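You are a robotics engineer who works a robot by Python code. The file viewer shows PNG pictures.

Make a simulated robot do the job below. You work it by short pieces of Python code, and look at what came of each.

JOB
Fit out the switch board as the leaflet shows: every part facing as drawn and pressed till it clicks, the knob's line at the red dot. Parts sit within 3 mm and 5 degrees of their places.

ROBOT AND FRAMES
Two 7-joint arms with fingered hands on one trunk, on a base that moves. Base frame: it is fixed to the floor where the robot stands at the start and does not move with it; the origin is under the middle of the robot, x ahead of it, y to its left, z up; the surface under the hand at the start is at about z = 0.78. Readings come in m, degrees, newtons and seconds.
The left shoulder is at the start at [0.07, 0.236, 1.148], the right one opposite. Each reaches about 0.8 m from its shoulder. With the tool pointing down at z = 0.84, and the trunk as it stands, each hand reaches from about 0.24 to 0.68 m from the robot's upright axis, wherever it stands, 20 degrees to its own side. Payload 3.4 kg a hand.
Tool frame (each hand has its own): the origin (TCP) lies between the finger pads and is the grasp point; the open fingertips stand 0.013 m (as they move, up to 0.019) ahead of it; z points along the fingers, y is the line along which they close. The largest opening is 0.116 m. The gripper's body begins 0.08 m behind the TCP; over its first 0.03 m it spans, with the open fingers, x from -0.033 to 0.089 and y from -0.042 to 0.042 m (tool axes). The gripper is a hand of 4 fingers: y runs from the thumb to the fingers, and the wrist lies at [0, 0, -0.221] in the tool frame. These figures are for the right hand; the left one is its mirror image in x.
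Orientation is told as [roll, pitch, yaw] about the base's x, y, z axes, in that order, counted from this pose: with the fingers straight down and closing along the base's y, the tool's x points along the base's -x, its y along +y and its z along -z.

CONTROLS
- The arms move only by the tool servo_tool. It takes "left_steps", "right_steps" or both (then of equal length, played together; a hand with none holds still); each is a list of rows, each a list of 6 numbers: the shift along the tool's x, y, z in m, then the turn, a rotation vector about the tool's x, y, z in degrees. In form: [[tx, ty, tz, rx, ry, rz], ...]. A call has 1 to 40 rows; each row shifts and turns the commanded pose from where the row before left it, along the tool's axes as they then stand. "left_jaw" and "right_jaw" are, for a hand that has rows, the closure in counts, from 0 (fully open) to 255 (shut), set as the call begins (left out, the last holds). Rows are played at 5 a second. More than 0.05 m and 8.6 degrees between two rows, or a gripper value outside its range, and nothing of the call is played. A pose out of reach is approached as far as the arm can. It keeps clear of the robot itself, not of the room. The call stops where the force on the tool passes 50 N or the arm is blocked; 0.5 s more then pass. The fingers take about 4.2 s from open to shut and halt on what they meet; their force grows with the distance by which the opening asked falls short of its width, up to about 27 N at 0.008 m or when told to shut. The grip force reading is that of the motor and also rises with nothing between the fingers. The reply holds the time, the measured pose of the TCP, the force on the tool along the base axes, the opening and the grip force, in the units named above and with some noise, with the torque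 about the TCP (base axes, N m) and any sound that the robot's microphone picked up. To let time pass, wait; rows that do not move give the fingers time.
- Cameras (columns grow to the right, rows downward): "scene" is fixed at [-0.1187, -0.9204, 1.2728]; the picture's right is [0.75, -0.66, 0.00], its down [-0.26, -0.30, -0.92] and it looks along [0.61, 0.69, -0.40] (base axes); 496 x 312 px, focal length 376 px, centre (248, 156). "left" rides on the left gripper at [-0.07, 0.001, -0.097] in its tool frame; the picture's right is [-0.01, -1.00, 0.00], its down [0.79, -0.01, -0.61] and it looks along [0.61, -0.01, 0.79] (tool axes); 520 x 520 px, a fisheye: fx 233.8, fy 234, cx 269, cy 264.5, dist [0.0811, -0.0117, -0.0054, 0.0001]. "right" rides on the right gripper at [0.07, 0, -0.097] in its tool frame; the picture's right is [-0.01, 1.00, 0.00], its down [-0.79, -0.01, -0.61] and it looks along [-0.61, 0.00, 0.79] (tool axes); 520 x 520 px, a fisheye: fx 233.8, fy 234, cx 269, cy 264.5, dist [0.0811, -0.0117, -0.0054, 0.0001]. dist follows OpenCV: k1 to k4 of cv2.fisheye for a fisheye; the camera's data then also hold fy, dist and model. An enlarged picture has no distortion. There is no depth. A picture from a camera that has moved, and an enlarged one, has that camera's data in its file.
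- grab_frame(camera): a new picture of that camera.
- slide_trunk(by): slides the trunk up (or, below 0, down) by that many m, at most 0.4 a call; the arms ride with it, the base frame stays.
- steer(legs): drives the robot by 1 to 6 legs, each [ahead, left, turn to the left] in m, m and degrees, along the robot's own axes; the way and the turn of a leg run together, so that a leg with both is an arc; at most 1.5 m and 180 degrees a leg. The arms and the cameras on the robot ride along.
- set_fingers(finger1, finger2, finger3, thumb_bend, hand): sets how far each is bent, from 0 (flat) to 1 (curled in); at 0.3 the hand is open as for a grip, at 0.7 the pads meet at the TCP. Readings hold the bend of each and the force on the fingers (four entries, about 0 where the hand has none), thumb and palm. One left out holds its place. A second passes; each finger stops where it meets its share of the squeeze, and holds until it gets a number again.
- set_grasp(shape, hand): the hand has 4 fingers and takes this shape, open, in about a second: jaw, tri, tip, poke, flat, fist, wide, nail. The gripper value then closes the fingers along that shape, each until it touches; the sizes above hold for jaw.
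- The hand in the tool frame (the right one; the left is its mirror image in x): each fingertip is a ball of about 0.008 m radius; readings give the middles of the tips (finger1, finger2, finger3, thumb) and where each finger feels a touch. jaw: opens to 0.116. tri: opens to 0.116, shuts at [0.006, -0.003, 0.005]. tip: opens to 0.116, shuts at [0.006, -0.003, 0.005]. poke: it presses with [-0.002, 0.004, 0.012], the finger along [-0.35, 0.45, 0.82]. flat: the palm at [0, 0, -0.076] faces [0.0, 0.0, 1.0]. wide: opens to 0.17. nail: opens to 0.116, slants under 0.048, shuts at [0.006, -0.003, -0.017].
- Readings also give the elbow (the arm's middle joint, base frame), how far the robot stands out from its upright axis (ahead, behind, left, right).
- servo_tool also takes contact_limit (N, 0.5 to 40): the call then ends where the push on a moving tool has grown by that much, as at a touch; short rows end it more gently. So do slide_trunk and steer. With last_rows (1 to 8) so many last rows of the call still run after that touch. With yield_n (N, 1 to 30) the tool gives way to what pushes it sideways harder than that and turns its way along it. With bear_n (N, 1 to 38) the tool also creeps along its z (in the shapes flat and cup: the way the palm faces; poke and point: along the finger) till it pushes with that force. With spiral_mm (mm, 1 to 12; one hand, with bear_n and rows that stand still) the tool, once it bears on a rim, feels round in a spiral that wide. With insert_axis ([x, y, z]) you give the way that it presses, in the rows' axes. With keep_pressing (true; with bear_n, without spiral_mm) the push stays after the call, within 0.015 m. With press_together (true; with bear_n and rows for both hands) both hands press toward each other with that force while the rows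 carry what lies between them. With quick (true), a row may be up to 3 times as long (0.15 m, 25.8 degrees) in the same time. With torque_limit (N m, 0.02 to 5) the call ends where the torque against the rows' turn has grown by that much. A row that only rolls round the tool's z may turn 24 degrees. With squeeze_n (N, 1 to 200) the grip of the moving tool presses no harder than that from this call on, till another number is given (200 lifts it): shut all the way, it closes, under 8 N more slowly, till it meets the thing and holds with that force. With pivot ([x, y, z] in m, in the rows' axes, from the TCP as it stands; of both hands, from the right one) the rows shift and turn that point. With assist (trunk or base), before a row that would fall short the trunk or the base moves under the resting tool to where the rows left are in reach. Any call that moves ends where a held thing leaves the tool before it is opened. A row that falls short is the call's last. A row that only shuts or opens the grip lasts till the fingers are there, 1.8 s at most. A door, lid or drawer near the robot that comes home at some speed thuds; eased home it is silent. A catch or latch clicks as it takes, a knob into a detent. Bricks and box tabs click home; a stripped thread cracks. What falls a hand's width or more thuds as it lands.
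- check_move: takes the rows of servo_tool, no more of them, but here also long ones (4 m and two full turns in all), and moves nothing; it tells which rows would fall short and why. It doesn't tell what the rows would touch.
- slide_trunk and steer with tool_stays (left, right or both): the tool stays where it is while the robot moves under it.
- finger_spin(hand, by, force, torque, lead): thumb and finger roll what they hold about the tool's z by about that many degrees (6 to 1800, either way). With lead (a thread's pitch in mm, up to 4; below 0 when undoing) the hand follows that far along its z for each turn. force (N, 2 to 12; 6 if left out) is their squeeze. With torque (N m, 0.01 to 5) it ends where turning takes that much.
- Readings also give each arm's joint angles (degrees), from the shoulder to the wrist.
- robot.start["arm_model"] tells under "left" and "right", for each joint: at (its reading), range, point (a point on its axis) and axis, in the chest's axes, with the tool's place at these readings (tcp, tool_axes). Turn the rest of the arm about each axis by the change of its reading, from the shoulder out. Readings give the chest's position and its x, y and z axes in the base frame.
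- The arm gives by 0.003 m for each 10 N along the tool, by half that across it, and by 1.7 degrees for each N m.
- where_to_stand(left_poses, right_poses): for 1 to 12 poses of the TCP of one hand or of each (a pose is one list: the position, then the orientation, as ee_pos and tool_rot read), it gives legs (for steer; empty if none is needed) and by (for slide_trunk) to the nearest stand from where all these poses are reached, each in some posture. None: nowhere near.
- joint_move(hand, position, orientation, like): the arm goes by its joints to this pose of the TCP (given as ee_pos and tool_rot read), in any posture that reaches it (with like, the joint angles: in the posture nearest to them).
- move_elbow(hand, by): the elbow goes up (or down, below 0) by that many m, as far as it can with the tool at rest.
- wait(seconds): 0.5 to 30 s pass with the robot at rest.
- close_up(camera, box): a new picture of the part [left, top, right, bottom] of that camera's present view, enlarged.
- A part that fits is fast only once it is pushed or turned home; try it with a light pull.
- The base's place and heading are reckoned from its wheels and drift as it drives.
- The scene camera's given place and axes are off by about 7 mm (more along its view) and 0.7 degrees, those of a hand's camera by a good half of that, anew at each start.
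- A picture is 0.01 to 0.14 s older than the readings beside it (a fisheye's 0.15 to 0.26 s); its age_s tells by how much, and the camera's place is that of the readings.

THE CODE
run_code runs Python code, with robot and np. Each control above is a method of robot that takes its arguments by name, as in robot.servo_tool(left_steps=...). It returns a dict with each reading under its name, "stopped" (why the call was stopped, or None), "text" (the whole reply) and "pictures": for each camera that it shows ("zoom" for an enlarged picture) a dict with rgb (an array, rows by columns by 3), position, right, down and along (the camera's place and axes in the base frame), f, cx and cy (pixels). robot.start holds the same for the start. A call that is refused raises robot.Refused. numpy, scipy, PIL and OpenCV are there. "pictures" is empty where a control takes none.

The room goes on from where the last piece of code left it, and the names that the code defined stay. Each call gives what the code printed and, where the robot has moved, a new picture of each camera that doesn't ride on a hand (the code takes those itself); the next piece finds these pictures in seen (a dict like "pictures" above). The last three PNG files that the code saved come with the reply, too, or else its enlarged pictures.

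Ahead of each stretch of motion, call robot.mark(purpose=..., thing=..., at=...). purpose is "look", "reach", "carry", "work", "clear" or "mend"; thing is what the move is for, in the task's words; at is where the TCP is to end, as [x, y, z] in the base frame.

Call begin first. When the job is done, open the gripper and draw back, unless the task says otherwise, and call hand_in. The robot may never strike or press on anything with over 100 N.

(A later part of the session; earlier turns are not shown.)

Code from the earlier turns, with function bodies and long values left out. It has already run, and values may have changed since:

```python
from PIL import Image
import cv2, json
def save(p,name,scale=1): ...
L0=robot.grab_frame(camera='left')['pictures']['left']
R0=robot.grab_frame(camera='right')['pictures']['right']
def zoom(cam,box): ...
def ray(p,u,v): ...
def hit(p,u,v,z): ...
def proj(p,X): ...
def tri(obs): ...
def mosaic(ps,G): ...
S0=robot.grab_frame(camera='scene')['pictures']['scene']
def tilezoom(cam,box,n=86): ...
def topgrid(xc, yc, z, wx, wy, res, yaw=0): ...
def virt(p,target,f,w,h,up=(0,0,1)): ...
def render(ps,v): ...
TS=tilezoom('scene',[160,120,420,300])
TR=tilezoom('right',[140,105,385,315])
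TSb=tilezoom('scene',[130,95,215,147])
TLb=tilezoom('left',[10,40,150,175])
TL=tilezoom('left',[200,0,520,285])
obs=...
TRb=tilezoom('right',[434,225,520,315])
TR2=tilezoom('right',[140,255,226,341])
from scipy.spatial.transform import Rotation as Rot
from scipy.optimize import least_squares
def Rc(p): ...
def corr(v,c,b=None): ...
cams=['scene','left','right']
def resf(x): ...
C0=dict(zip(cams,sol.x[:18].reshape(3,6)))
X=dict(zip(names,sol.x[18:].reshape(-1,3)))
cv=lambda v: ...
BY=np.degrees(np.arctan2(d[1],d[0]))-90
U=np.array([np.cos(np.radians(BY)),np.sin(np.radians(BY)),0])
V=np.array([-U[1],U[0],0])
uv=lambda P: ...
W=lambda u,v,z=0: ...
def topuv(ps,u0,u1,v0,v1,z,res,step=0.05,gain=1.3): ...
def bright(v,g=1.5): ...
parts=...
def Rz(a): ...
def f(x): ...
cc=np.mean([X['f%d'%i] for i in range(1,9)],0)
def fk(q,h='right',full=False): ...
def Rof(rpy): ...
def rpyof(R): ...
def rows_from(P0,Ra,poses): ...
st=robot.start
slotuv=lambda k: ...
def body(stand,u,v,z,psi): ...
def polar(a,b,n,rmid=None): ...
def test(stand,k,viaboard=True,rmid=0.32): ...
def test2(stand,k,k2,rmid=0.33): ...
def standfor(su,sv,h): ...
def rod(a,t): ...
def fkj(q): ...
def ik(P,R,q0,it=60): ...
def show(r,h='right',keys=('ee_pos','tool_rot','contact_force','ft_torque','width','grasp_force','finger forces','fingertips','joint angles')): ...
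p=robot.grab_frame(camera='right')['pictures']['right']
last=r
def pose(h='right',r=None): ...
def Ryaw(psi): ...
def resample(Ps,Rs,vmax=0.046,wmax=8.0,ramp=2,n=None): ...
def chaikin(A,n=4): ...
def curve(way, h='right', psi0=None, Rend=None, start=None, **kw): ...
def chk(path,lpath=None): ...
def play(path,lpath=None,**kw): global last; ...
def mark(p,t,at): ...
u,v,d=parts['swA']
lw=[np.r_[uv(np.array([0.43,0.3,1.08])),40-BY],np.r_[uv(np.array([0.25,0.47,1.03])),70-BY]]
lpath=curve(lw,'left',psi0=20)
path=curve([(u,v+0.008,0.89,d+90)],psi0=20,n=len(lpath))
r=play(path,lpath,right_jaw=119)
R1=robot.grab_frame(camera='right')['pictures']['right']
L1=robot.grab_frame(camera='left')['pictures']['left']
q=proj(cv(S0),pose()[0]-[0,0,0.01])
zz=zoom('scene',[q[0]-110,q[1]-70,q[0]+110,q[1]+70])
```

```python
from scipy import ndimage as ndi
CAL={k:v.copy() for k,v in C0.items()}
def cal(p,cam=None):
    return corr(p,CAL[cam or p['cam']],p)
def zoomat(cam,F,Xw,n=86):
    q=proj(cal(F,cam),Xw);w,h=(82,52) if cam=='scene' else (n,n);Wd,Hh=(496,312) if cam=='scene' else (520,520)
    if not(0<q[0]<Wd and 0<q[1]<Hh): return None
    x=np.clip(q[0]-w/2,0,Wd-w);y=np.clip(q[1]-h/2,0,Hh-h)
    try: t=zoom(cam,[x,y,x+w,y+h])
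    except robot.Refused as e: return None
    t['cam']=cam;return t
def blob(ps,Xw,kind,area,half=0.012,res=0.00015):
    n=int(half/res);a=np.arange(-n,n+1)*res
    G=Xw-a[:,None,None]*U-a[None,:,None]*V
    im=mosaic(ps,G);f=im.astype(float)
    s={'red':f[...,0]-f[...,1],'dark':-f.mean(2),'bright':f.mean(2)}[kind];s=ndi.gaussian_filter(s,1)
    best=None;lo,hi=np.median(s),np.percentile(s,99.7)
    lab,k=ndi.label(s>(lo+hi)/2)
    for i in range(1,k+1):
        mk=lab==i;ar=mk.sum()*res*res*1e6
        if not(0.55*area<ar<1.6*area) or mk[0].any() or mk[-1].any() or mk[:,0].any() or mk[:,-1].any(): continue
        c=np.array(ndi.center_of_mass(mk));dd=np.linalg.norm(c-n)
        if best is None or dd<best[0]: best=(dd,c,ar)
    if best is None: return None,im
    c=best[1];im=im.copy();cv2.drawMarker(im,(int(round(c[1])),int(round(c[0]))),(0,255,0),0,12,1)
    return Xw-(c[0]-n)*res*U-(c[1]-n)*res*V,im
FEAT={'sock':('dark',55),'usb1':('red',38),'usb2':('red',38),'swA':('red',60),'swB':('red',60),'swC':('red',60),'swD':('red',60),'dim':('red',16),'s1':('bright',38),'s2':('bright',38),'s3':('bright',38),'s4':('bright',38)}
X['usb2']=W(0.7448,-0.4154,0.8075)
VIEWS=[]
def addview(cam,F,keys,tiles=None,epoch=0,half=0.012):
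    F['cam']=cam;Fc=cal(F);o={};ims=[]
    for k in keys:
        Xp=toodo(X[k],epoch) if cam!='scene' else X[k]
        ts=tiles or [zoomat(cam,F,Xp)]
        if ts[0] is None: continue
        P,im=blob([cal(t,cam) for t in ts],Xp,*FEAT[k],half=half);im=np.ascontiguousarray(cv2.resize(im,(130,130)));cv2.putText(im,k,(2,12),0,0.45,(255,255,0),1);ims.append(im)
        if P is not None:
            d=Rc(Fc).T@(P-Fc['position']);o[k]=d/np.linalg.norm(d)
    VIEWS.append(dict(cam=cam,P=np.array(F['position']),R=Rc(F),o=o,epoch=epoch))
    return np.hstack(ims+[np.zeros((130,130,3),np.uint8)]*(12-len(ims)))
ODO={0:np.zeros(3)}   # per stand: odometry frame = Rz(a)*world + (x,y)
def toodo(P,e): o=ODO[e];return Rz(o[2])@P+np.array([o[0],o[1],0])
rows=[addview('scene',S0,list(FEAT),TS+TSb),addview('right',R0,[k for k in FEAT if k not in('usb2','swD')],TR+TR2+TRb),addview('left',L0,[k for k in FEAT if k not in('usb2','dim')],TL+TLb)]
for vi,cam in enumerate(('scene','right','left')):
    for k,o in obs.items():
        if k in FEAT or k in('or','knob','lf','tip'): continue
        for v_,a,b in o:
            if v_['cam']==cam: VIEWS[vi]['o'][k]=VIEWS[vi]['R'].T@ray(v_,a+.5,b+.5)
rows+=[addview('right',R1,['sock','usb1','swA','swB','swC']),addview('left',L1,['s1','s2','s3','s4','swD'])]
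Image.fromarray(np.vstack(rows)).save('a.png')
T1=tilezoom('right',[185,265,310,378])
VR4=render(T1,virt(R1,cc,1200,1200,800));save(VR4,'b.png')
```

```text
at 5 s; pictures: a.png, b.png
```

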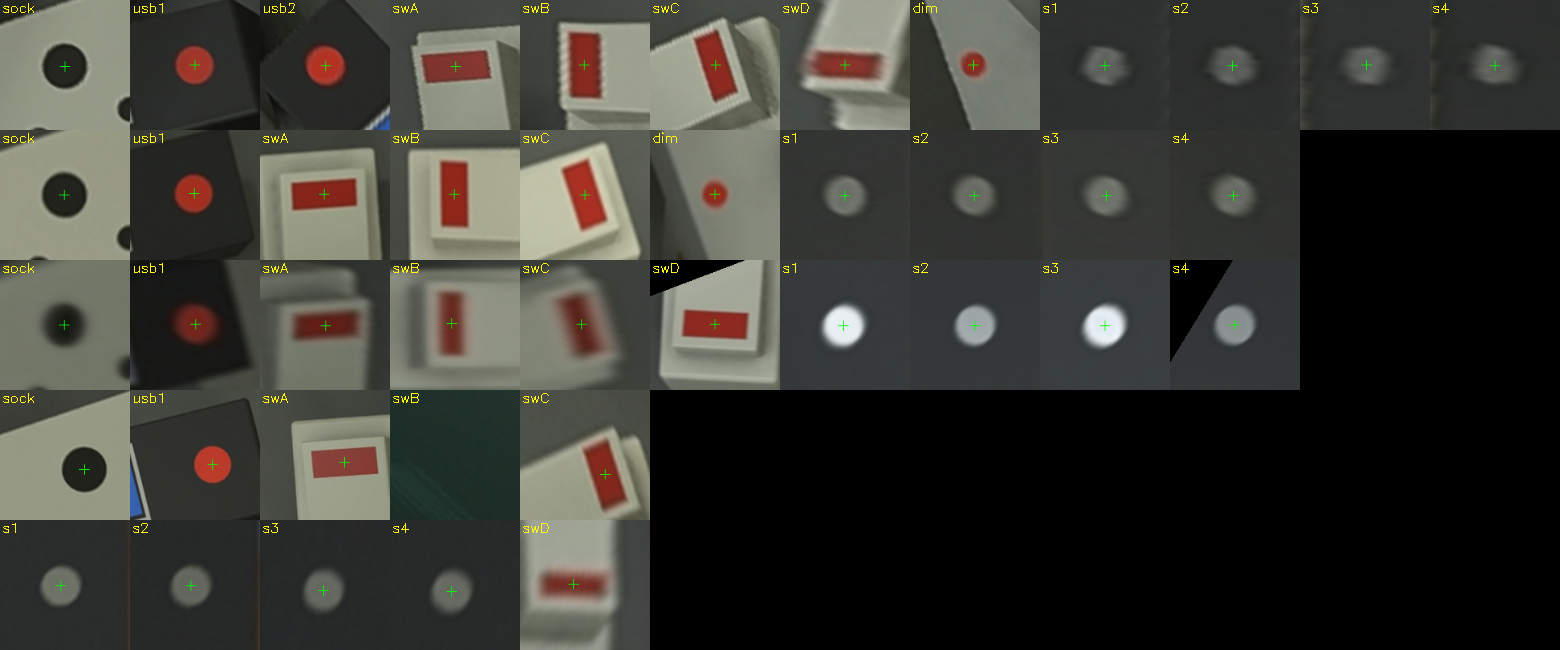

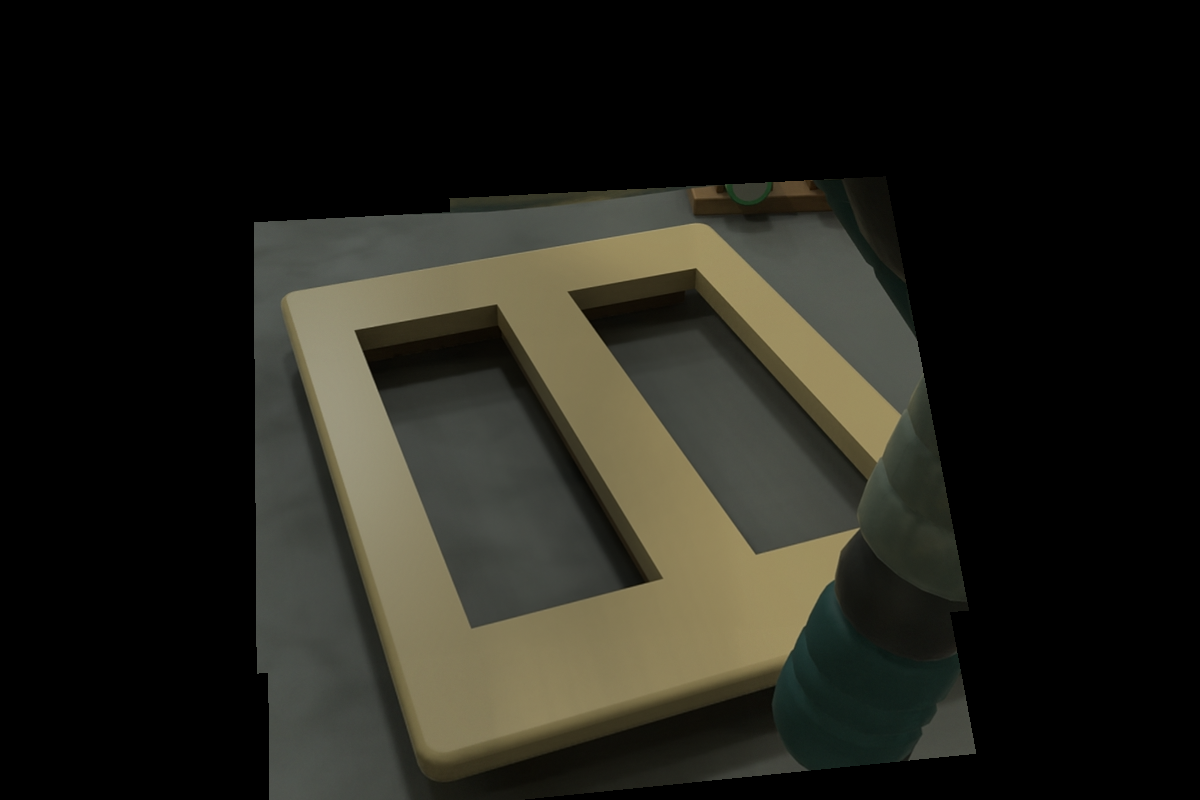

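```python
for k,(a,b) in dict(f5=(696,268),f6=(568,291),f7=(497,304),f8=(354,330),f2=(756,554),f3=(663,578),f4=(471,628)).items():
    VIEWS[3]['o'][k]=VIEWS[3]['R'].T@ray(VR4,a+.5,b+.5)
def rv(r): 
    t=np.linalg.norm(r);return rod(r/t,t) if t>1e-12 else np.eye(3)
def BA(verbose=True):
    names=[k for k in X if any(k in v['o'] for v in VIEWS)];ix={k:i for i,k in enumerate(names)}
    eps=[e for e in ODO if e!=0];nv=len(VIEWS)
    pre=[(np.array([ix[k] for k in v['o']],int),np.array(list(v['o'].values())).reshape(-1,3)) for v in VIEWS]
    def un(x):
        C=dict(zip(cams,x[:18].reshape(3,6)));i=18;P=x[i:i+3*len(names)].reshape(-1,3);i+=3*len(names)
        E=x[i:i+6*nv].reshape(-1,6);i+=6*nv;O={0:np.zeros(3)};O.update(zip(eps,x[i:].reshape(-1,3)));return C,P,E,O
    def f(x):
        C,P,E,O=un(x);r=[]
        for v,(ii,D),e in zip(VIEWS,pre,E):
            c=C[v['cam']]+e;o=O[v['epoch']];Q=P[ii]@rod([0,0,1],o[2]).T+[o[0],o[1],0]
            Y=(Q-v['P']-v['R']@c[:3])@(v['R']@rv(c[3:]));n=np.linalg.norm(Y,axis=1,keepdims=True)
            r.append(((Y/n-D)/np.hypot(0.0002 if v['cam']=='scene' else 0.0005,0.0001/n)).ravel())
            r.append(e/[.0003,.0003,.0003,.001,.001,.001])
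        r.append(C['scene']/[.005,.005,.008,.008,.008,.008])
        for c in('left','right'): r.append(C[c]/[.003,.003,.003,.005,.005,.005])
        for g in (['s1','s2','s3','s4'],['f%d'%i for i in range(1,9)],['sock','usb1','dim','usb2'],['swA','swB','swC','swD']):
            zz=np.array([P[ix[k],2] for k in g]); r.append((zz-zz.mean())/0.0001)
        return np.concatenate(r)
    x0=np.concatenate([CAL[c] for c in cams]+[X[k] for k in names]+[v.get('e',np.zeros(6)) for v in VIEWS]+[ODO[e]*[1,1,np.pi/180] for e in eps])
    s=least_squares(f,x0,x_scale=0.001,loss='soft_l1',f_scale=2,max_nfev=25);C,P,E,O=un(s.x)
    sd=np.sqrt(np.diag(np.linalg.pinv(s.jac.T@s.jac)))
    for c in cams: CAL[c]=C[c].copy()
    for k in names: X[k]=P[ix[k]].copy()
    for v,e in zip(VIEWS,E): v['e']=e.copy()
    for e in eps: ODO[e]=O[e]*[1,1,180/np.pi]
    print('BA rms %.2f max %.1f'%(np.sqrt(np.mean(s.fun**2)),np.abs(s.fun).max()),'right',np.round(C['right'][:3]*1e3,2),np.round(np.degrees(C['right'][3:]),2),'sd',np.round(sd[12:15]*1e3,2),'last view',np.round(E[-1][:3]*1e3,2),np.round(np.degrees(E[-1][3:]),2),{e:ODO[e] for e in eps[-1:]})
    if verbose:
        for c in cams: print(c,C[c][:3],np.degrees(C[c][3:]))
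        print(np.c_[E[:,:3]*1e3,np.degrees(E[:,3:])].round(2))
Xold={k:v.copy() for k,v in X.items()}
BA()
for k in FEAT: print(k,uv(X[k]),uv(X[k]-Xold[k]))
P,R=pose();print([proj(cal(R1),P+R@np.array(t))*2 for t in last['right_fingertips']])
t=zoomat('right',R1,W(*parts['swA'][:2],0.8075))
Image.fromarray(topuv([cal(t)],0.36,0.43,-0.44,-0.37,X['sock'][2],0.0001,0.01,1)).save('a.png')
t2=zoom('right',[160,150,370,360]);im=t2['rgb'].copy();im=cv2.resize(im,None,fx=2,fy=2);ct=cal(t2,'right')
for tp in [(0.019,0.0385,0.005),(-0.019,0.0385,0.005),(0.019,-0.0385,0.005),(-0.019,-0.0385,0.005)]:
    Xw=P+R@np.array(tp);q=proj(ct,Xw)*2;cv2.circle(im,(int(q[0]),int(q[1])),int(2*ct['f']*0.008/((Xw-ct['position'])@ct['along'])),(255,255,0),1)
Image.fromarray(im).save('b.png')
```

```text
BA rms 0.52 max 4.2 right [ 1.52  0.74 -0.77] [ 0.   -0.02  0.27] sd [0.5  1.32 1.66] last view [-0.01  0.04 -0.03] [ 0.01 -0.02  0.03] {}
scene [ 0.     -0.0005 -0.0152] [-0.2879  0.1611  0.3758]
left [ 0.0037 -0.0026  0.0005] [ 0.3722  0.2469 -0.4207]
right [ 0.0015  0.0007 -0.0008] [ 0.0047 -0.0239  0.2655]
[[ 0.   -0.   -0.02 -0.    0.    0.01]
 [ 0.03  0.01 -0.07 -0.03  0.01  0.01]
 [ 0.04 -0.06  0.03  0.    0.03 -0.05]
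 [-0.02 -0.01  0.06  0.03 -0.01 -0.  ]
 [-0.01  0.04 -0.03  0.01 -0.02  0.03]]
sock [ 0.5552 -0.4107  0.8052] [ 0.0017 -0.0029 -0.0023]
usb1 [ 0.4749 -0.4314  0.8052] [ 0.0014 -0.0028 -0.0023]
usb2 [ 0.7477 -0.4189  0.8052] [ 0.0029 -0.0035 -0.0023]
swA [ 0.4077 -0.4033  0.8086] [ 0.0009 -0.0027 -0.0023]
swB [ 0.5856 -0.2459  0.8086] [ 0.0023 -0.0018 -0.0024]
swC [ 0.6572 -0.4122  0.8086] [ 0.0025 -0.0031 -0.0024]
swD [0.6405 0.2418 0.8086] [ 0.0028  0.0003 -0.0023]
dim [ 0.7757 -0.3385  0.8052] [ 0.0031 -0.0028 -0.0022]
s1 [0.3932 0.4298 0.8351] [ 0.0013  0.0008 -0.0015]
s2 [0.4634 0.4297 0.8351] [ 0.0016  0.0006 -0.0014]
s3 [0.3934 0.5959 0.8351] [ 0.0015  0.0009 -0.0015]
s4 [0.4635 0.5959 0.8351] [ 0.0018  0.0011 -0.0015]
[array([686.1669, 438.8866]), array([662.5236, 556.0617]), array([405.7484, 561.6809]), array([377.0722, 442.0553])]
at 5 s; pictures: a.png, b.png
```

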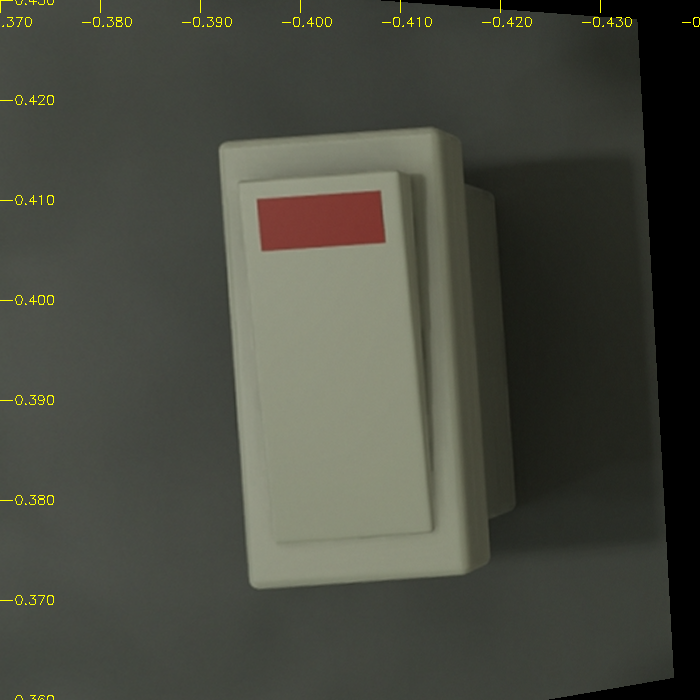

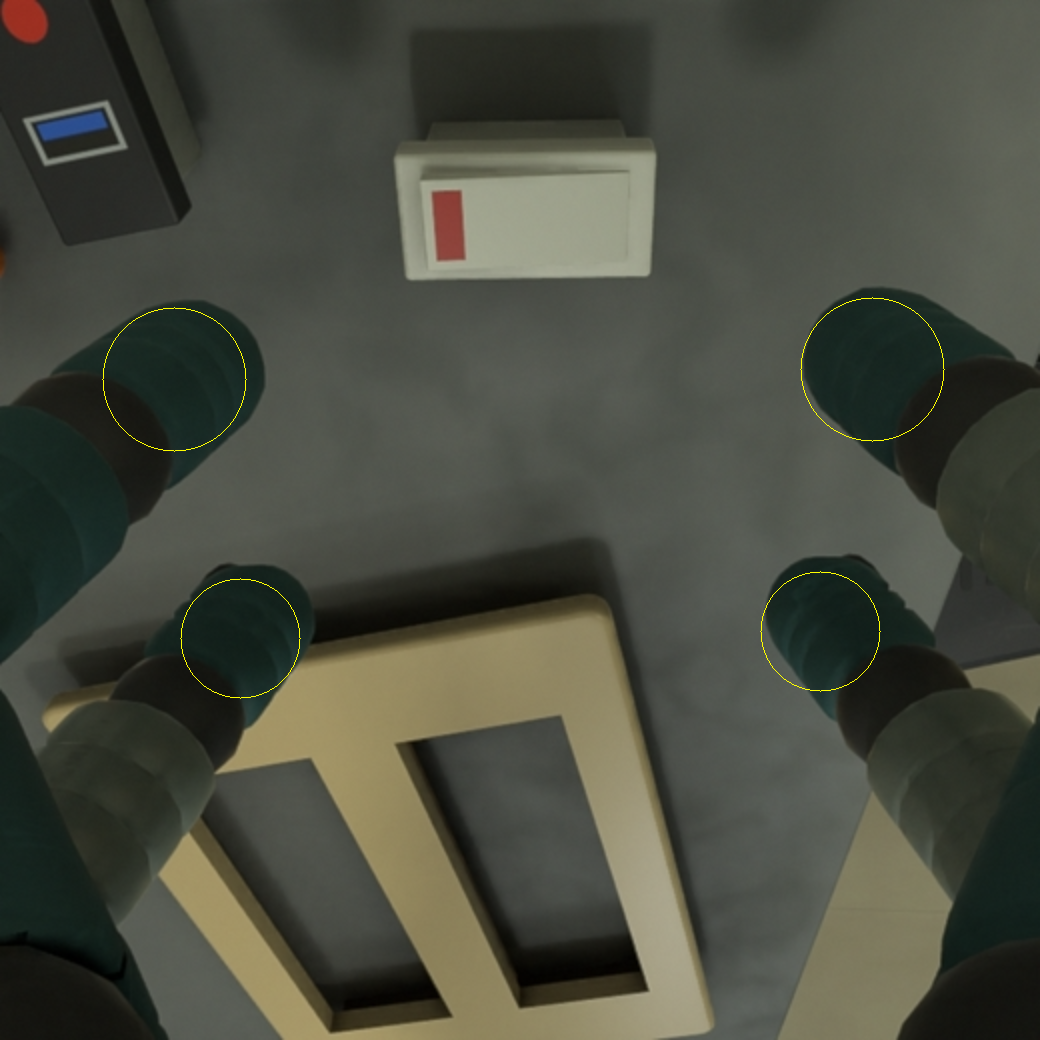

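```python
def overlay(cam,F,target,name,f=None,size=(1200,760),tips=True,lines=(),gain=1.4,up=(0,0,1),ts=None):
    ts=ts or [zoomat(cam,F,target)];ts=[cal(t,cam) for t in ts]
    v=render(ts,virt(ts[0],target,f or 5500,*size,up=up));im=np.ascontiguousarray((v['rgb']*float(gain)).clip(0,255).astype(np.uint8))
    P,R=pose()
    if tips:
        for tp in last['right_fingertips']:
            Xw=P+R@np.array([np.sign(tp[0])*0.019,tp[1],0.005]);q=proj(v,Xw);cv2.circle(im,(int(q[0]),int(q[1])),int(v['f']*0.008/((Xw-v['position'])@v['along'])),(255,255,0),1)
    for a,b in lines:
        cv2.line(im,tuple(int(round(x*16-8)) for x in proj(v,a)),tuple(int(round(x*16-8)) for x in proj(v,b)),(0,255,255),1,cv2.LINE_AA,4)
    Image.fromarray(im).save(name);return v
v=overlay('scene',S0,pose()[0]+[0,0,0.01],'a.png')
```

```text
at 5 s; pictures: a.png
```

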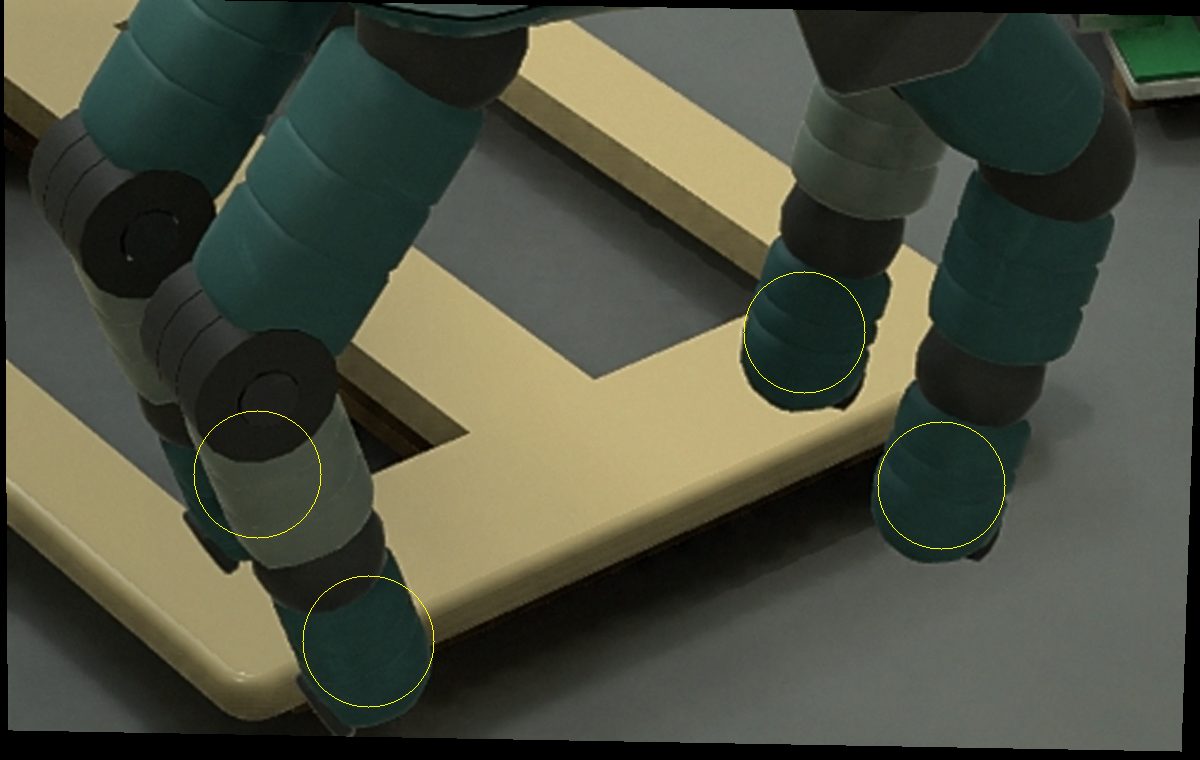

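```python
ZT=0.8074
import inspect
def BA(verbose=False):
    names=[k for k in X if any(k in v['o'] for v in VIEWS)];ix={k:i for i,k in enumerate(names)}
    eps=[e for e in ODO if e!=0];nv=len(VIEWS)
    pre=[(np.array([ix[k] for k in v['o']],int),np.array(list(v['o'].values())).reshape(-1,3)) for v in VIEWS]
    def un(x):
        C=dict(zip(cams,x[:18].reshape(3,6)));i=18;P=x[i:i+3*len(names)].reshape(-1,3);i+=3*len(names)
        E=x[i:i+6*nv].reshape(-1,6);i+=6*nv;O={0:np.zeros(3)};O.update(zip(eps,x[i:].reshape(-1,3)));return C,P,E,O
    def f(x):
        C,P,E,O=un(x);r=[]
        for v,(ii,D),e in zip(VIEWS,pre,E):
            c=C[v['cam']]+e;o=O[v['epoch']];Q=P[ii]@rod([0,0,1],o[2]).T+[o[0],o[1],0]
            Y=(Q-v['P']-v['R']@c[:3])@(v['R']@rv(c[3:]));n=np.linalg.norm(Y,axis=1,keepdims=True)
            r.append(((Y/n-D)/np.hypot(0.0002 if v['cam']=='scene' else 0.0005,0.0001/n)).ravel())
            r.append(e/[.0003,.0003,.0003,.001,.001,.001])
        r.append(C['scene']/[.005,.005,.012,.008,.008,.008]);r.append([(P[ix['sock'],2]-ZT)/0.0001])
        for c in('left','right'): r.append(C[c]/[.003,.003,.003,.005,.005,.005])
        r.append([(C['right'][0]-0.0007)/0.0004])
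        for g in (['s1','s2','s3','s4'],['f%d'%i for i in range(1,9)],['sock','usb1','dim','usb2'],['swA','swB','swC','swD']):
            zz=np.array([P[ix[k],2] for k in g]); r.append((zz-zz.mean())/0.0001)
        return np.concatenate(r)
    x0=np.concatenate([CAL[c] for c in cams]+[X[k] for k in names]+[v.get('e',np.zeros(6)) for v in VIEWS]+[ODO[e]*[1,1,np.pi/180] for e in eps])
    s=least_squares(f,x0,x_scale=0.001,max_nfev=25);C,P,E,O=un(s.x)
    for c in cams: CAL[c]=C[c].copy()
    for k in names: X[k]=P[ix[k]].copy()
    for v,e in zip(VIEWS,E): v['e']=e.copy()
    for e in eps: ODO[e]=O[e]*[1,1,180/np.pi]
    print('BA rms %.2f max %.1f'%(np.sqrt(np.mean(s.fun**2)),np.abs(s.fun).max()),'right',np.round(C['right'][:3]*1e3,2),np.round(np.degrees(C['right'][3:]),2),'last view',np.round(E[-1][:3]*1e3,2),np.round(np.degrees(E[-1][3:]),2),{e:ODO[e] for e in eps[-1:]})
BA()
dirv=lambda d:np.cos(np.radians(d))*U+np.sin(np.radians(d))*V
cA=X['swA']-0.01355*dirv(3.9);cA[2]=ZT;print(uv(cA),X['s1'])
PIN=np.array([0.019,0,0.005])
Rg=Ryaw(93.9);Pg=cA-[0,0,0.0032]-Rg@PIN
g=uv(Pg)
path=curve([(g[0],g[1],g[2]+0.04,93.9),(g[0],g[1],g[2],93.9)],vmax=0.02)
mark('reach','switch',Pg)
r=play(path,right_jaw=133,squeeze_n=20);show(r);print(pose()[0]-Pg,r['right_bend'])
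v=overlay('scene',S0,cA+[0,0,0.01],'a.png')
F=robot.grab_frame(camera='right')['pictures']['right'];t=zoom('right',[170,130,370,330]);save(t,'b.png',2)
```

```text
BA rms 0.51 max 3.5 right [ 1.03  2.   -2.39] [-0.01  0.    0.25] last view [-0.04  0.05 -0.01] [ 0.01 -0.03  0.04] {}
[ 0.3945 -0.4043  0.8074] [0.5155 0.2712 0.8374]
t 6.3 stopped: None
  ee_pos [0.2417, -0.497, 0.8109]
  tool_rot [0.0, 0.1, 74.2]
  contact_force [-0.4, -0.2, 0.6]
  ft_torque [0.0, -0.04, -0.01]
  width 0.0549
  grasp_force 0.1
  finger forces [0.1, 0.1, 0.0, 0.0, 0.1, 0.0]
  fingertips [[0.0185, 0.0345, 0.0048], [-0.0192, 0.0344, 0.0053], [-0.0191, -0.0348, 0.0057], [0.0187, -0.0362, 0.0044]]
  joint angles [50.0, 117.1, -86.2, 121.7, -91.7, 53.4, 21.6]
 * right joints allow a turn about the tool's z of [150.0, -190.0]
[ 0.0022 -0.0012  0.0017] [0.51, 0.51, 0.51, 0.5]
at 6 s; pictures: scene, a.png, b.png
```

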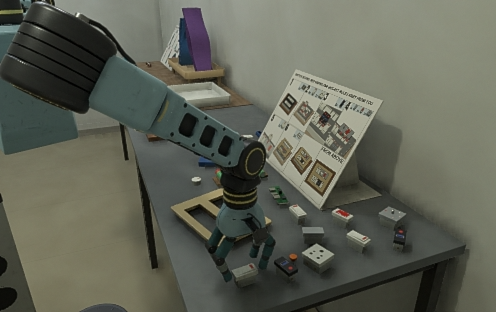

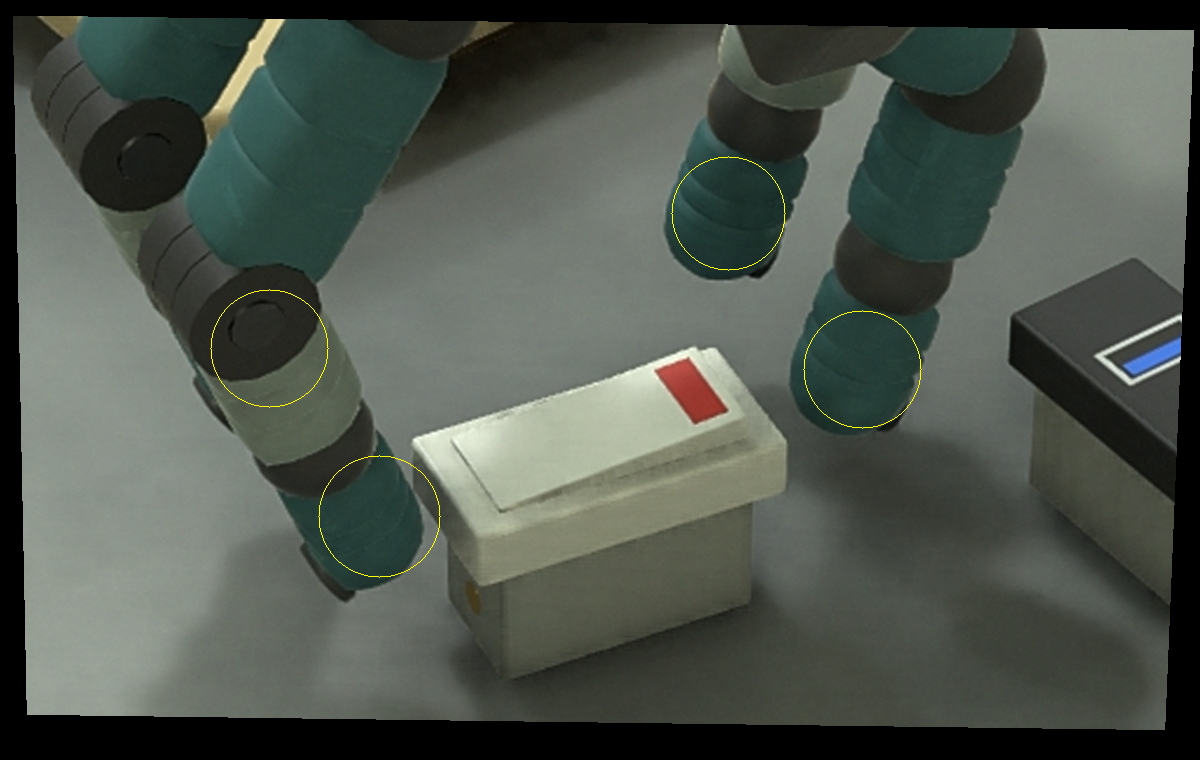

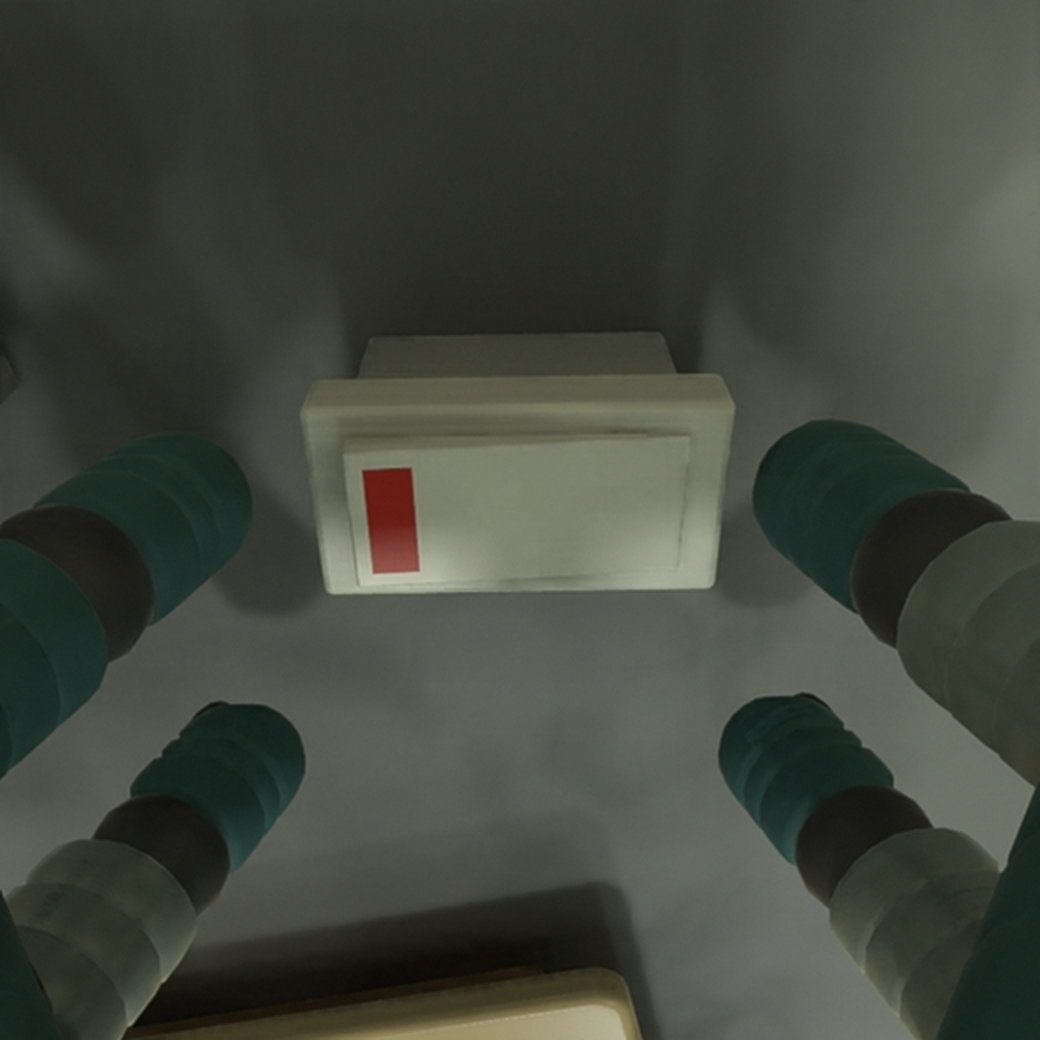

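```python
g_=robot.grab_frame(camera='right');print(g_.keys(),g_['text'])
F=g_['pictures']['right'];P,R=pose();print(R.T@(F['position']-P))
last=robot.wait(seconds=0.5);show(last);print(pose()[0]-Pg,last['chest position'],last['robot x, y, heading'],last['chest axes'])
F=robot.grab_frame(camera='right')['pictures']['right']
im=addview('right',F,['sock','usb1','swA','swC']);Image.fromarray(im).save('a.png');vv=VIEWS.pop()
Fc=cal(F)
for k,d in vv['o'].items():
    d=Rc(Fc)@d;print(k,uv(Fc['position']+d*(X[k][2]-Fc['position'][2])/d[2]-X[k]))
```

```text
dict_keys(['stopped', 'text', 'taken', 'pictures']) taken
[ 0.0702  0.0027 -0.0963]
t 6.8 stopped: None
  ee_pos [0.2414, -0.4974, 0.8107]
  tool_rot [-0.1, 0.1, 74.2]
  contact_force [0.2, 0.3, -0.8]
  ft_torque [0.02, 0.02, 0.01]
  width 0.0549
  grasp_force 0.1
  finger forces [0.1, 0.0, 0.0, 0.0, 0.0, 0.0]
  fingertips [[0.0185, 0.0345, 0.0048], [-0.0192, 0.0344, 0.0053], [-0.0191, -0.0348, 0.0057], [0.0187, -0.0362, 0.0044]]
  joint angles [50.0, 117.1, -86.3, 121.6, -91.6, 53.3, 21.4]
 * left_mean force [0.02, -0.11, -0.51]
 * right_mean force [0.33, 0.15, 0.28]
[ 0.0019 -0.0016  0.0015] [0.0014, -0.0001, 1.1487] [0.0031, -0.0001, -0.1] [[1.0, 0.0, -0.0004], [0.0, 1.0, 0.0001], [0.0004, -0.0001, 1.0]]
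sock [-0.0015 -0.0005  0.    ]
usb1 [-0.0012 -0.0005  0.    ]
swA [-0.001  -0.0006  0.    ]
at 7 s; pictures: scene, a.png
```

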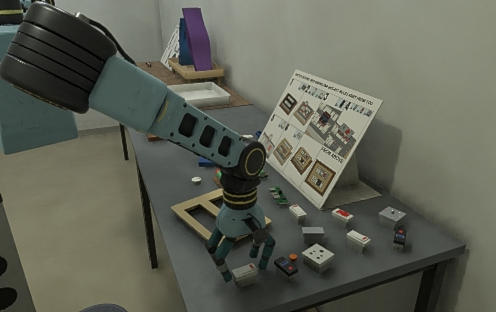

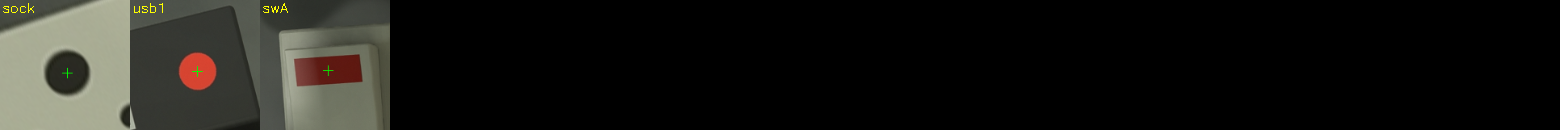

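```python
for Fx,Px,rx in [(R0,st['right_ee_pos'],st['right_tool_rot']),(p,[0.2716, -0.389, 1.117],[0.2, 0.1, -0.1]),(R1,[0.2361, -0.5042, 0.8893],[-0.1, 0.1, 74.2]),(g_['pictures']['right'],[0.2417, -0.497, 0.8109],[0.0, 0.1, 74.2]),(F,last['right_ee_pos'],last['right_tool_rot'])]:
    if not isinstance(Fx,dict): continue
    Rx=Rof(rx);print(Rx.T@(Fx['position']-np.array(Px)),Rx.T@Fx['right'],Rx.T@Fx['along'],Fx['position'])
print(Rof(st['left_tool_rot']).T@(L0['position']-np.array(st['left_ee_pos'])),Rof(last['left_tool_rot']).T@(L1['position']-np.array(last['left_ee_pos'])))
```

```text
[ 0.071   0.0001 -0.0962] [-0.0072  1.      0.0015] [-0.6067 -0.0055  0.7949] [ 0.2011 -0.3891  1.2131]
[ 0.0709  0.0002 -0.0963] [-0.0072  1.      0.0023] [-0.6059 -0.0062  0.7955] [ 0.2009 -0.389   1.2134]
[ 0.0706  0.0008 -0.0968] [-0.0096  0.9999 -0.002 ] [-0.6091 -0.0044  0.7931] [ 0.216  -0.5717  0.9862]
[ 0.0702  0.0027 -0.0963] [-0.01    1.     -0.0013] [-0.6093 -0.0051  0.7928] [ 0.22   -0.5636  0.9073]
[ 0.0702  0.0026 -0.0963] [-0.0095  1.     -0.0026] [-0.6094 -0.0038  0.7928] [ 0.2197 -0.564   0.9071]
[-0.0698  0.001  -0.0974] [-0.0698  0.0023 -0.0984]
at 7 s; pictures: none, as the robot has not moved
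```

```python
VIEWS.append(vv);BA()
print(np.array([np.r_[v['e'][:3]*1e3,np.degrees(v['e'][3:])] for v in VIEWS]).round(2))
MP=np.array([0.0709,0.0002,-0.0964]);_r=np.array([-0.0085,1,0.0]);_al=np.array([-0.608,-0.005,0.794]);_al/=np.linalg.norm(_al);_r-=_al*(_r@_al);_r/=np.linalg.norm(_r);MR=np.array([_r,np.cross(_al,_r),_al]).T
def toolcam(t):
    w=dict(t);w['position']=MP;w['right'],w['down'],w['along']=MR.T;return cal(w,'right')
def campose(F): R=Rc(F)@MR.T;return np.array(F['position'])-R@MP,R
t=toolcam(zoom('right',[170,130,370,330]));im=cv2.resize(t['rgb'],None,fx=2,fy=2)
for tp in last['right_fingertips']:
    Xw=np.array([np.sign(tp[0])*0.019,np.sign(tp[1])*0.0352,0.005]);q=proj(t,Xw)*2;cv2.drawMarker(im,(int(q[0]),int(q[1])),(255,255,0),0,10)
    d=Xw-t['position'];L=np.linalg.norm(d);d/=L;a=np.cross(d,[0,1,0]);a/=np.linalg.norm(a);b=np.cross(d,a)
    cv2.polylines(im,[(proj(t,Xw+0.008*(np.cos(th:=np.linspace(0,6.283,60))[:,None]*a+np.sin(th)[:,None]*b))*2).astype(np.int32)],True,(255,255,0),1)
Image.fromarray(im).save('a.png');print(campose(F)[0]-Pg,uv(X['swA']))
```

```text
BA rms 0.52 max 3.5 right [ 0.92  2.01 -2.81] [ 0.01 -0.01  0.28] last view [-0.37  0.19  0.01] [-0.01 -0.03  0.  ] {}
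[[ 0.   -0.01 -0.01 -0.    0.    0.01]
 [ 0.11  0.04  0.01 -0.03  0.    0.  ]
 [ 0.08 -0.04  0.    0.    0.04 -0.05]
 [ 0.39 -0.21 -0.04  0.04  0.02  0.  ]
 [-0.04  0.03 -0.02  0.01 -0.03  0.03]
 [-0.37  0.19  0.01 -0.01 -0.03  0.  ]]
[-0.0002 -0.      0.0015] [ 0.4077 -0.4038  0.8108]
at 7 s; pictures: a.png
```

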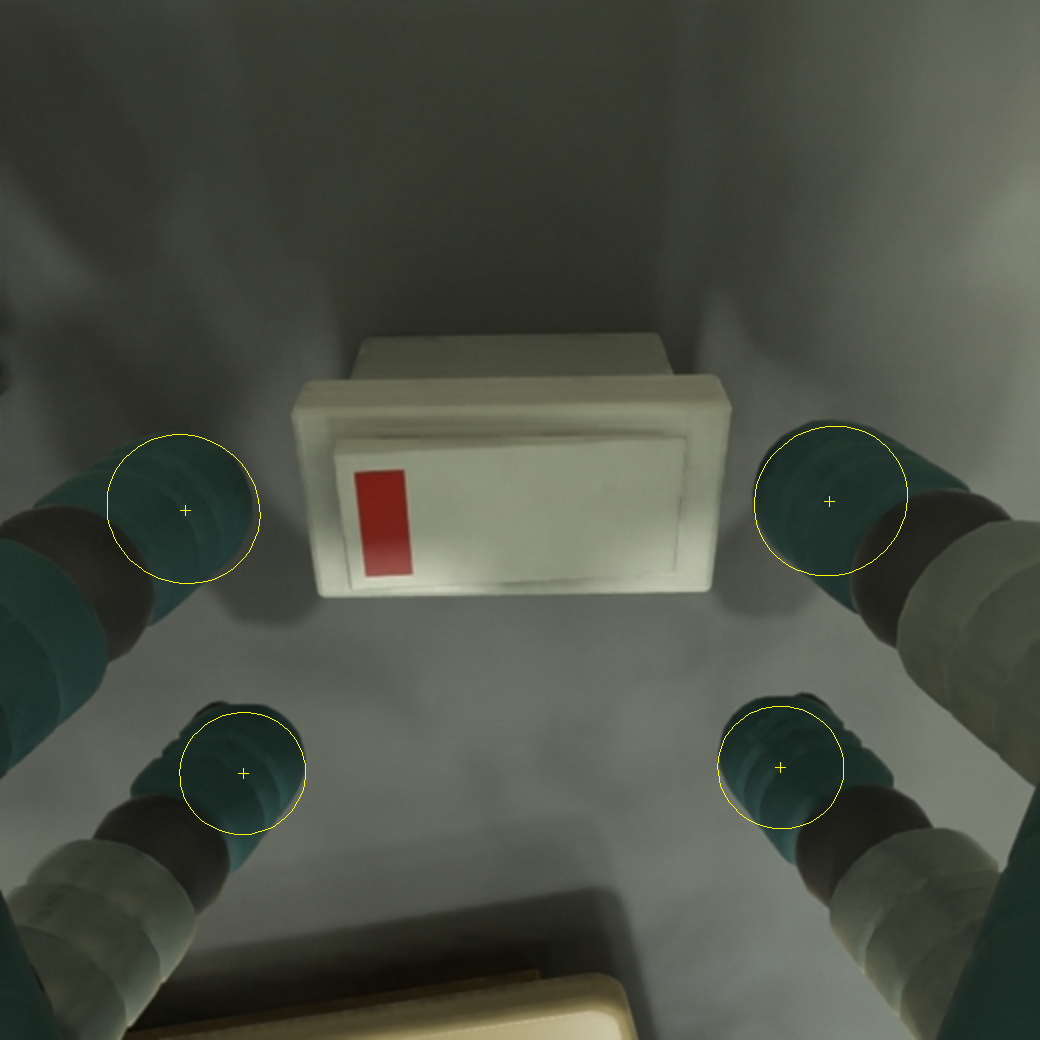

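```python
def look():
    global F
    F=robot.grab_frame(camera='right')['pictures']['right'];F['cam']='right';return F
def pose(h='right',r=None):
    if h=='right' and r is None: return campose(F)
    r=r or last;return np.array(r[h+'_ee_pos']),Rof(r[h+'_tool_rot'])
Z6=[0.]*6
def rowsplay(rows,**kw):
    global last
    last=robot.servo_tool(right_steps=[[float(a) for a in r] for r in rows],**kw);look();return last
def play(path,settle=0,**kw): return rowsplay(rows_from(*pose(),path)+[Z6]*settle,**kw)
def fingers(**kw):
    global last
    last=robot.set_fingers(hand='right',**kw);look();return last
r=rowsplay([[0,0.0005,0.0015,0,0,0]])
r=fingers(finger1=0.62,thumb_bend=0.62);show(r);print(r['right_bend'],pose()[0]-Pg)
t=zoom('right',[170,130,370,330]);save(t,'b.png',2)
v=overlay('scene',S0,cA+[0,0,0.01],'a.png')
```

```text
t 8.6 stopped: None
  ee_pos [0.2397, -0.4951, 0.8105]
  tool_rot [0.0, 0.2, 74.2]
  contact_force [0.8, -0.8, 3.0]
  ft_torque [-0.02, 0.09, 0.02]
  width 0.0405
  grasp_force 10.4
  finger forces [9.8, 0.0, 0.0, 0.0, 10.7, 0.0]
  fingertips [[0.0189, 0.0402, 0.0057], [-0.0192, 0.0344, 0.0053], [-0.0191, -0.0348, 0.0057], [0.0187, -0.0163, 0.0044]]
  joint angles [49.9, 117.0, -86.2, 121.8, -92.0, 53.3, 21.9]
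 * left_mean force [-0.19, 0.01, -0.13]
 * right_mean force [0.33, -0.25, 1.37]
 * right_touch [[0.0183, 0.0357, 0.006], None, None, [0.019, -0.01, 0.0044]]
[0.48, 0.51, 0.51, 0.64] [ 0.0012 -0.0002  0.0014]
at 9 s; pictures: scene, b.png, a.png
```

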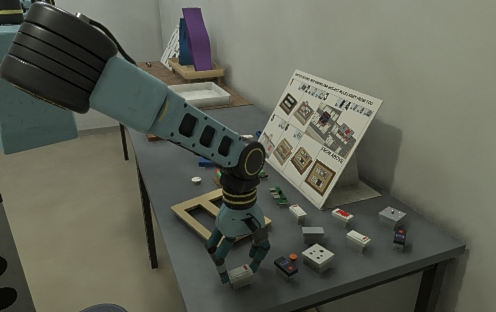

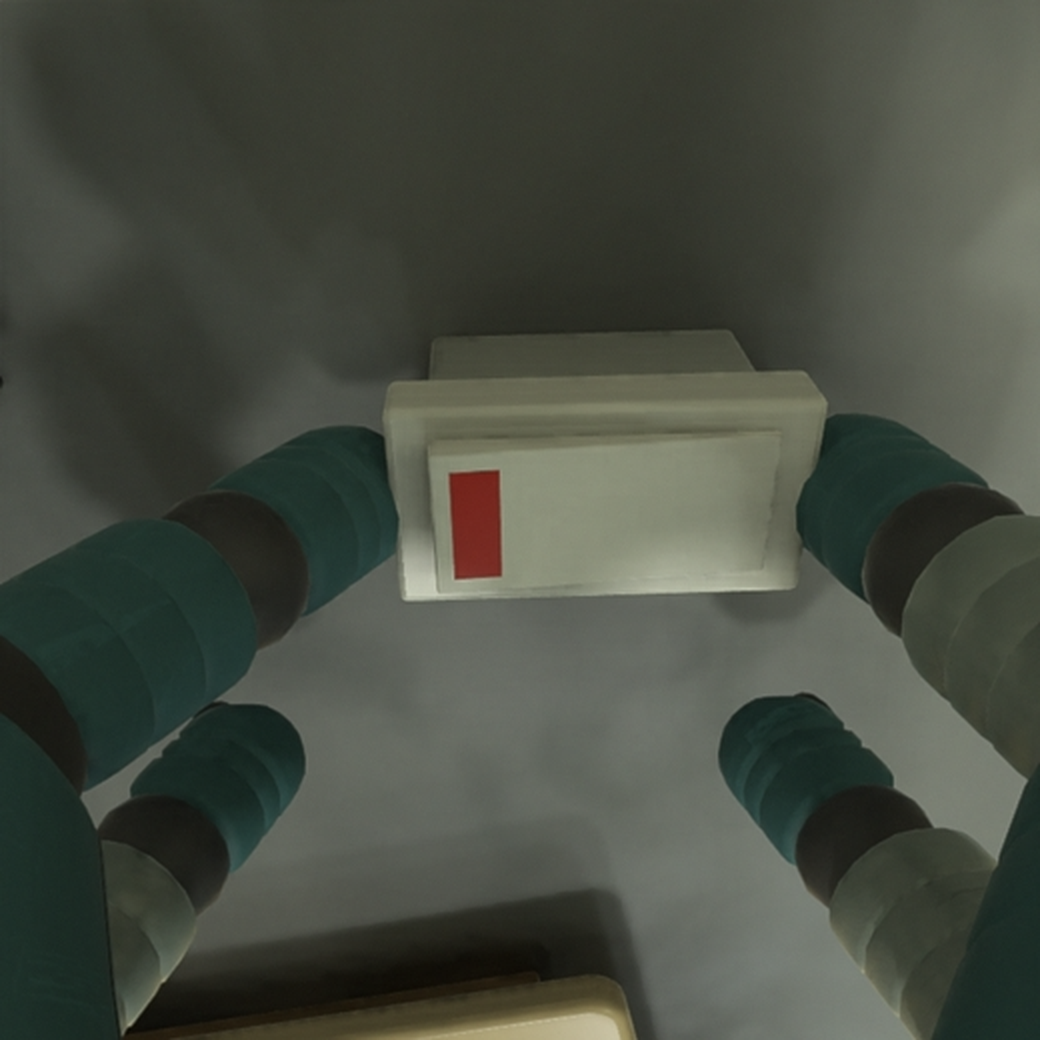

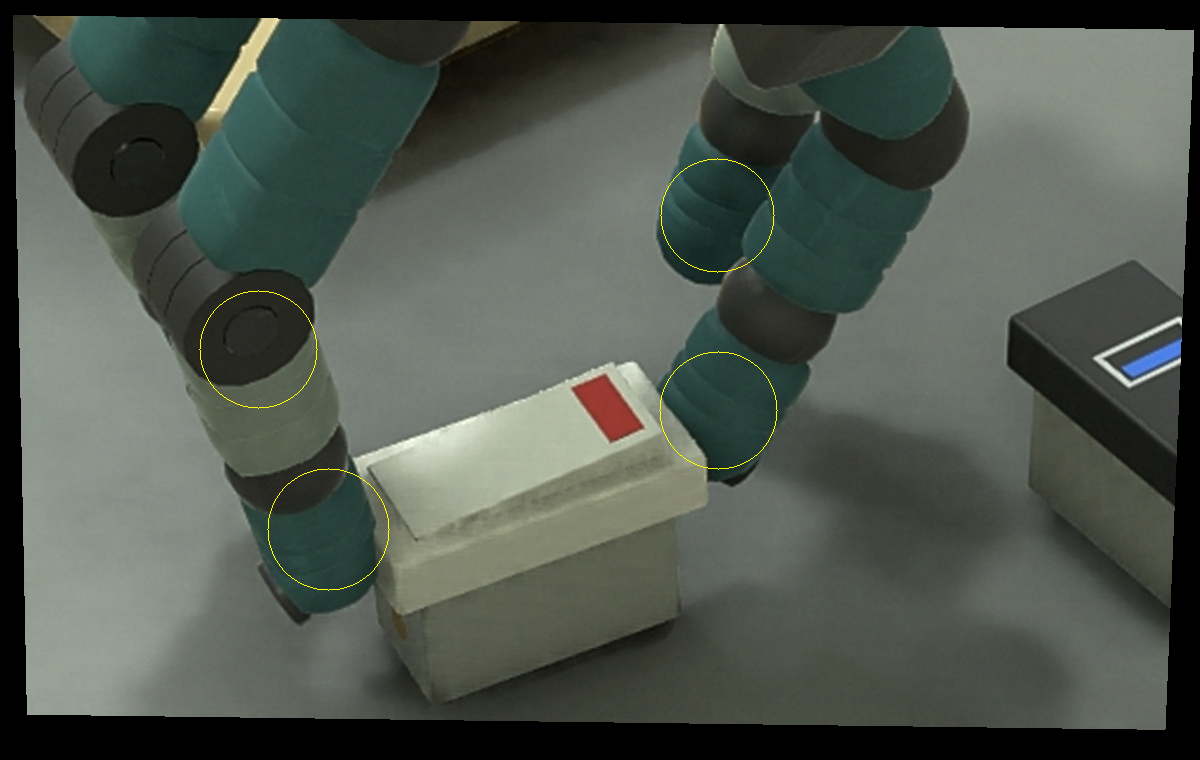

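```python
last=robot.wait(seconds=0.5);show(last);print(last['right_bend']);look();print(pose()[0]-Pg)
t=zoom('right',[170,130,370,330]);save(t,'b.png',2)
v=overlay('scene',S0,cA+[0,0,0.01],'a.png')
```

```text
t 9.1 stopped: None
  ee_pos [0.2398, -0.4951, 0.8105]
  tool_rot [0.0, 0.2, 74.2]
  contact_force [0.7, -0.9, 3.2]
  ft_torque [-0.05, 0.08, 0.02]
  width 0.0405
  grasp_force 10.3
  finger forces [9.8, 0.1, 0.0, 0.0, 10.7, 0.1]
  fingertips [[0.0189, 0.0402, 0.0057], [-0.0192, 0.0344, 0.0053], [-0.0191, -0.0348, 0.0057], [0.0187, -0.0163, 0.0044]]
  joint angles [49.9, 116.9, -86.2, 121.7, -91.9, 53.3, 21.9]
 * left_mean force [-0.02, -0.09, 0.17]
 * right_mean force [0.66, -0.2, 2.85]
 * right_touch [[0.0193, 0.0351, 0.0049], None, None, [0.019, -0.0094, 0.0042]]
[0.48, 0.51, 0.51, 0.64]
[ 0.0013 -0.0002  0.0014]
at 9 s; pictures: scene, b.png, a.png
```

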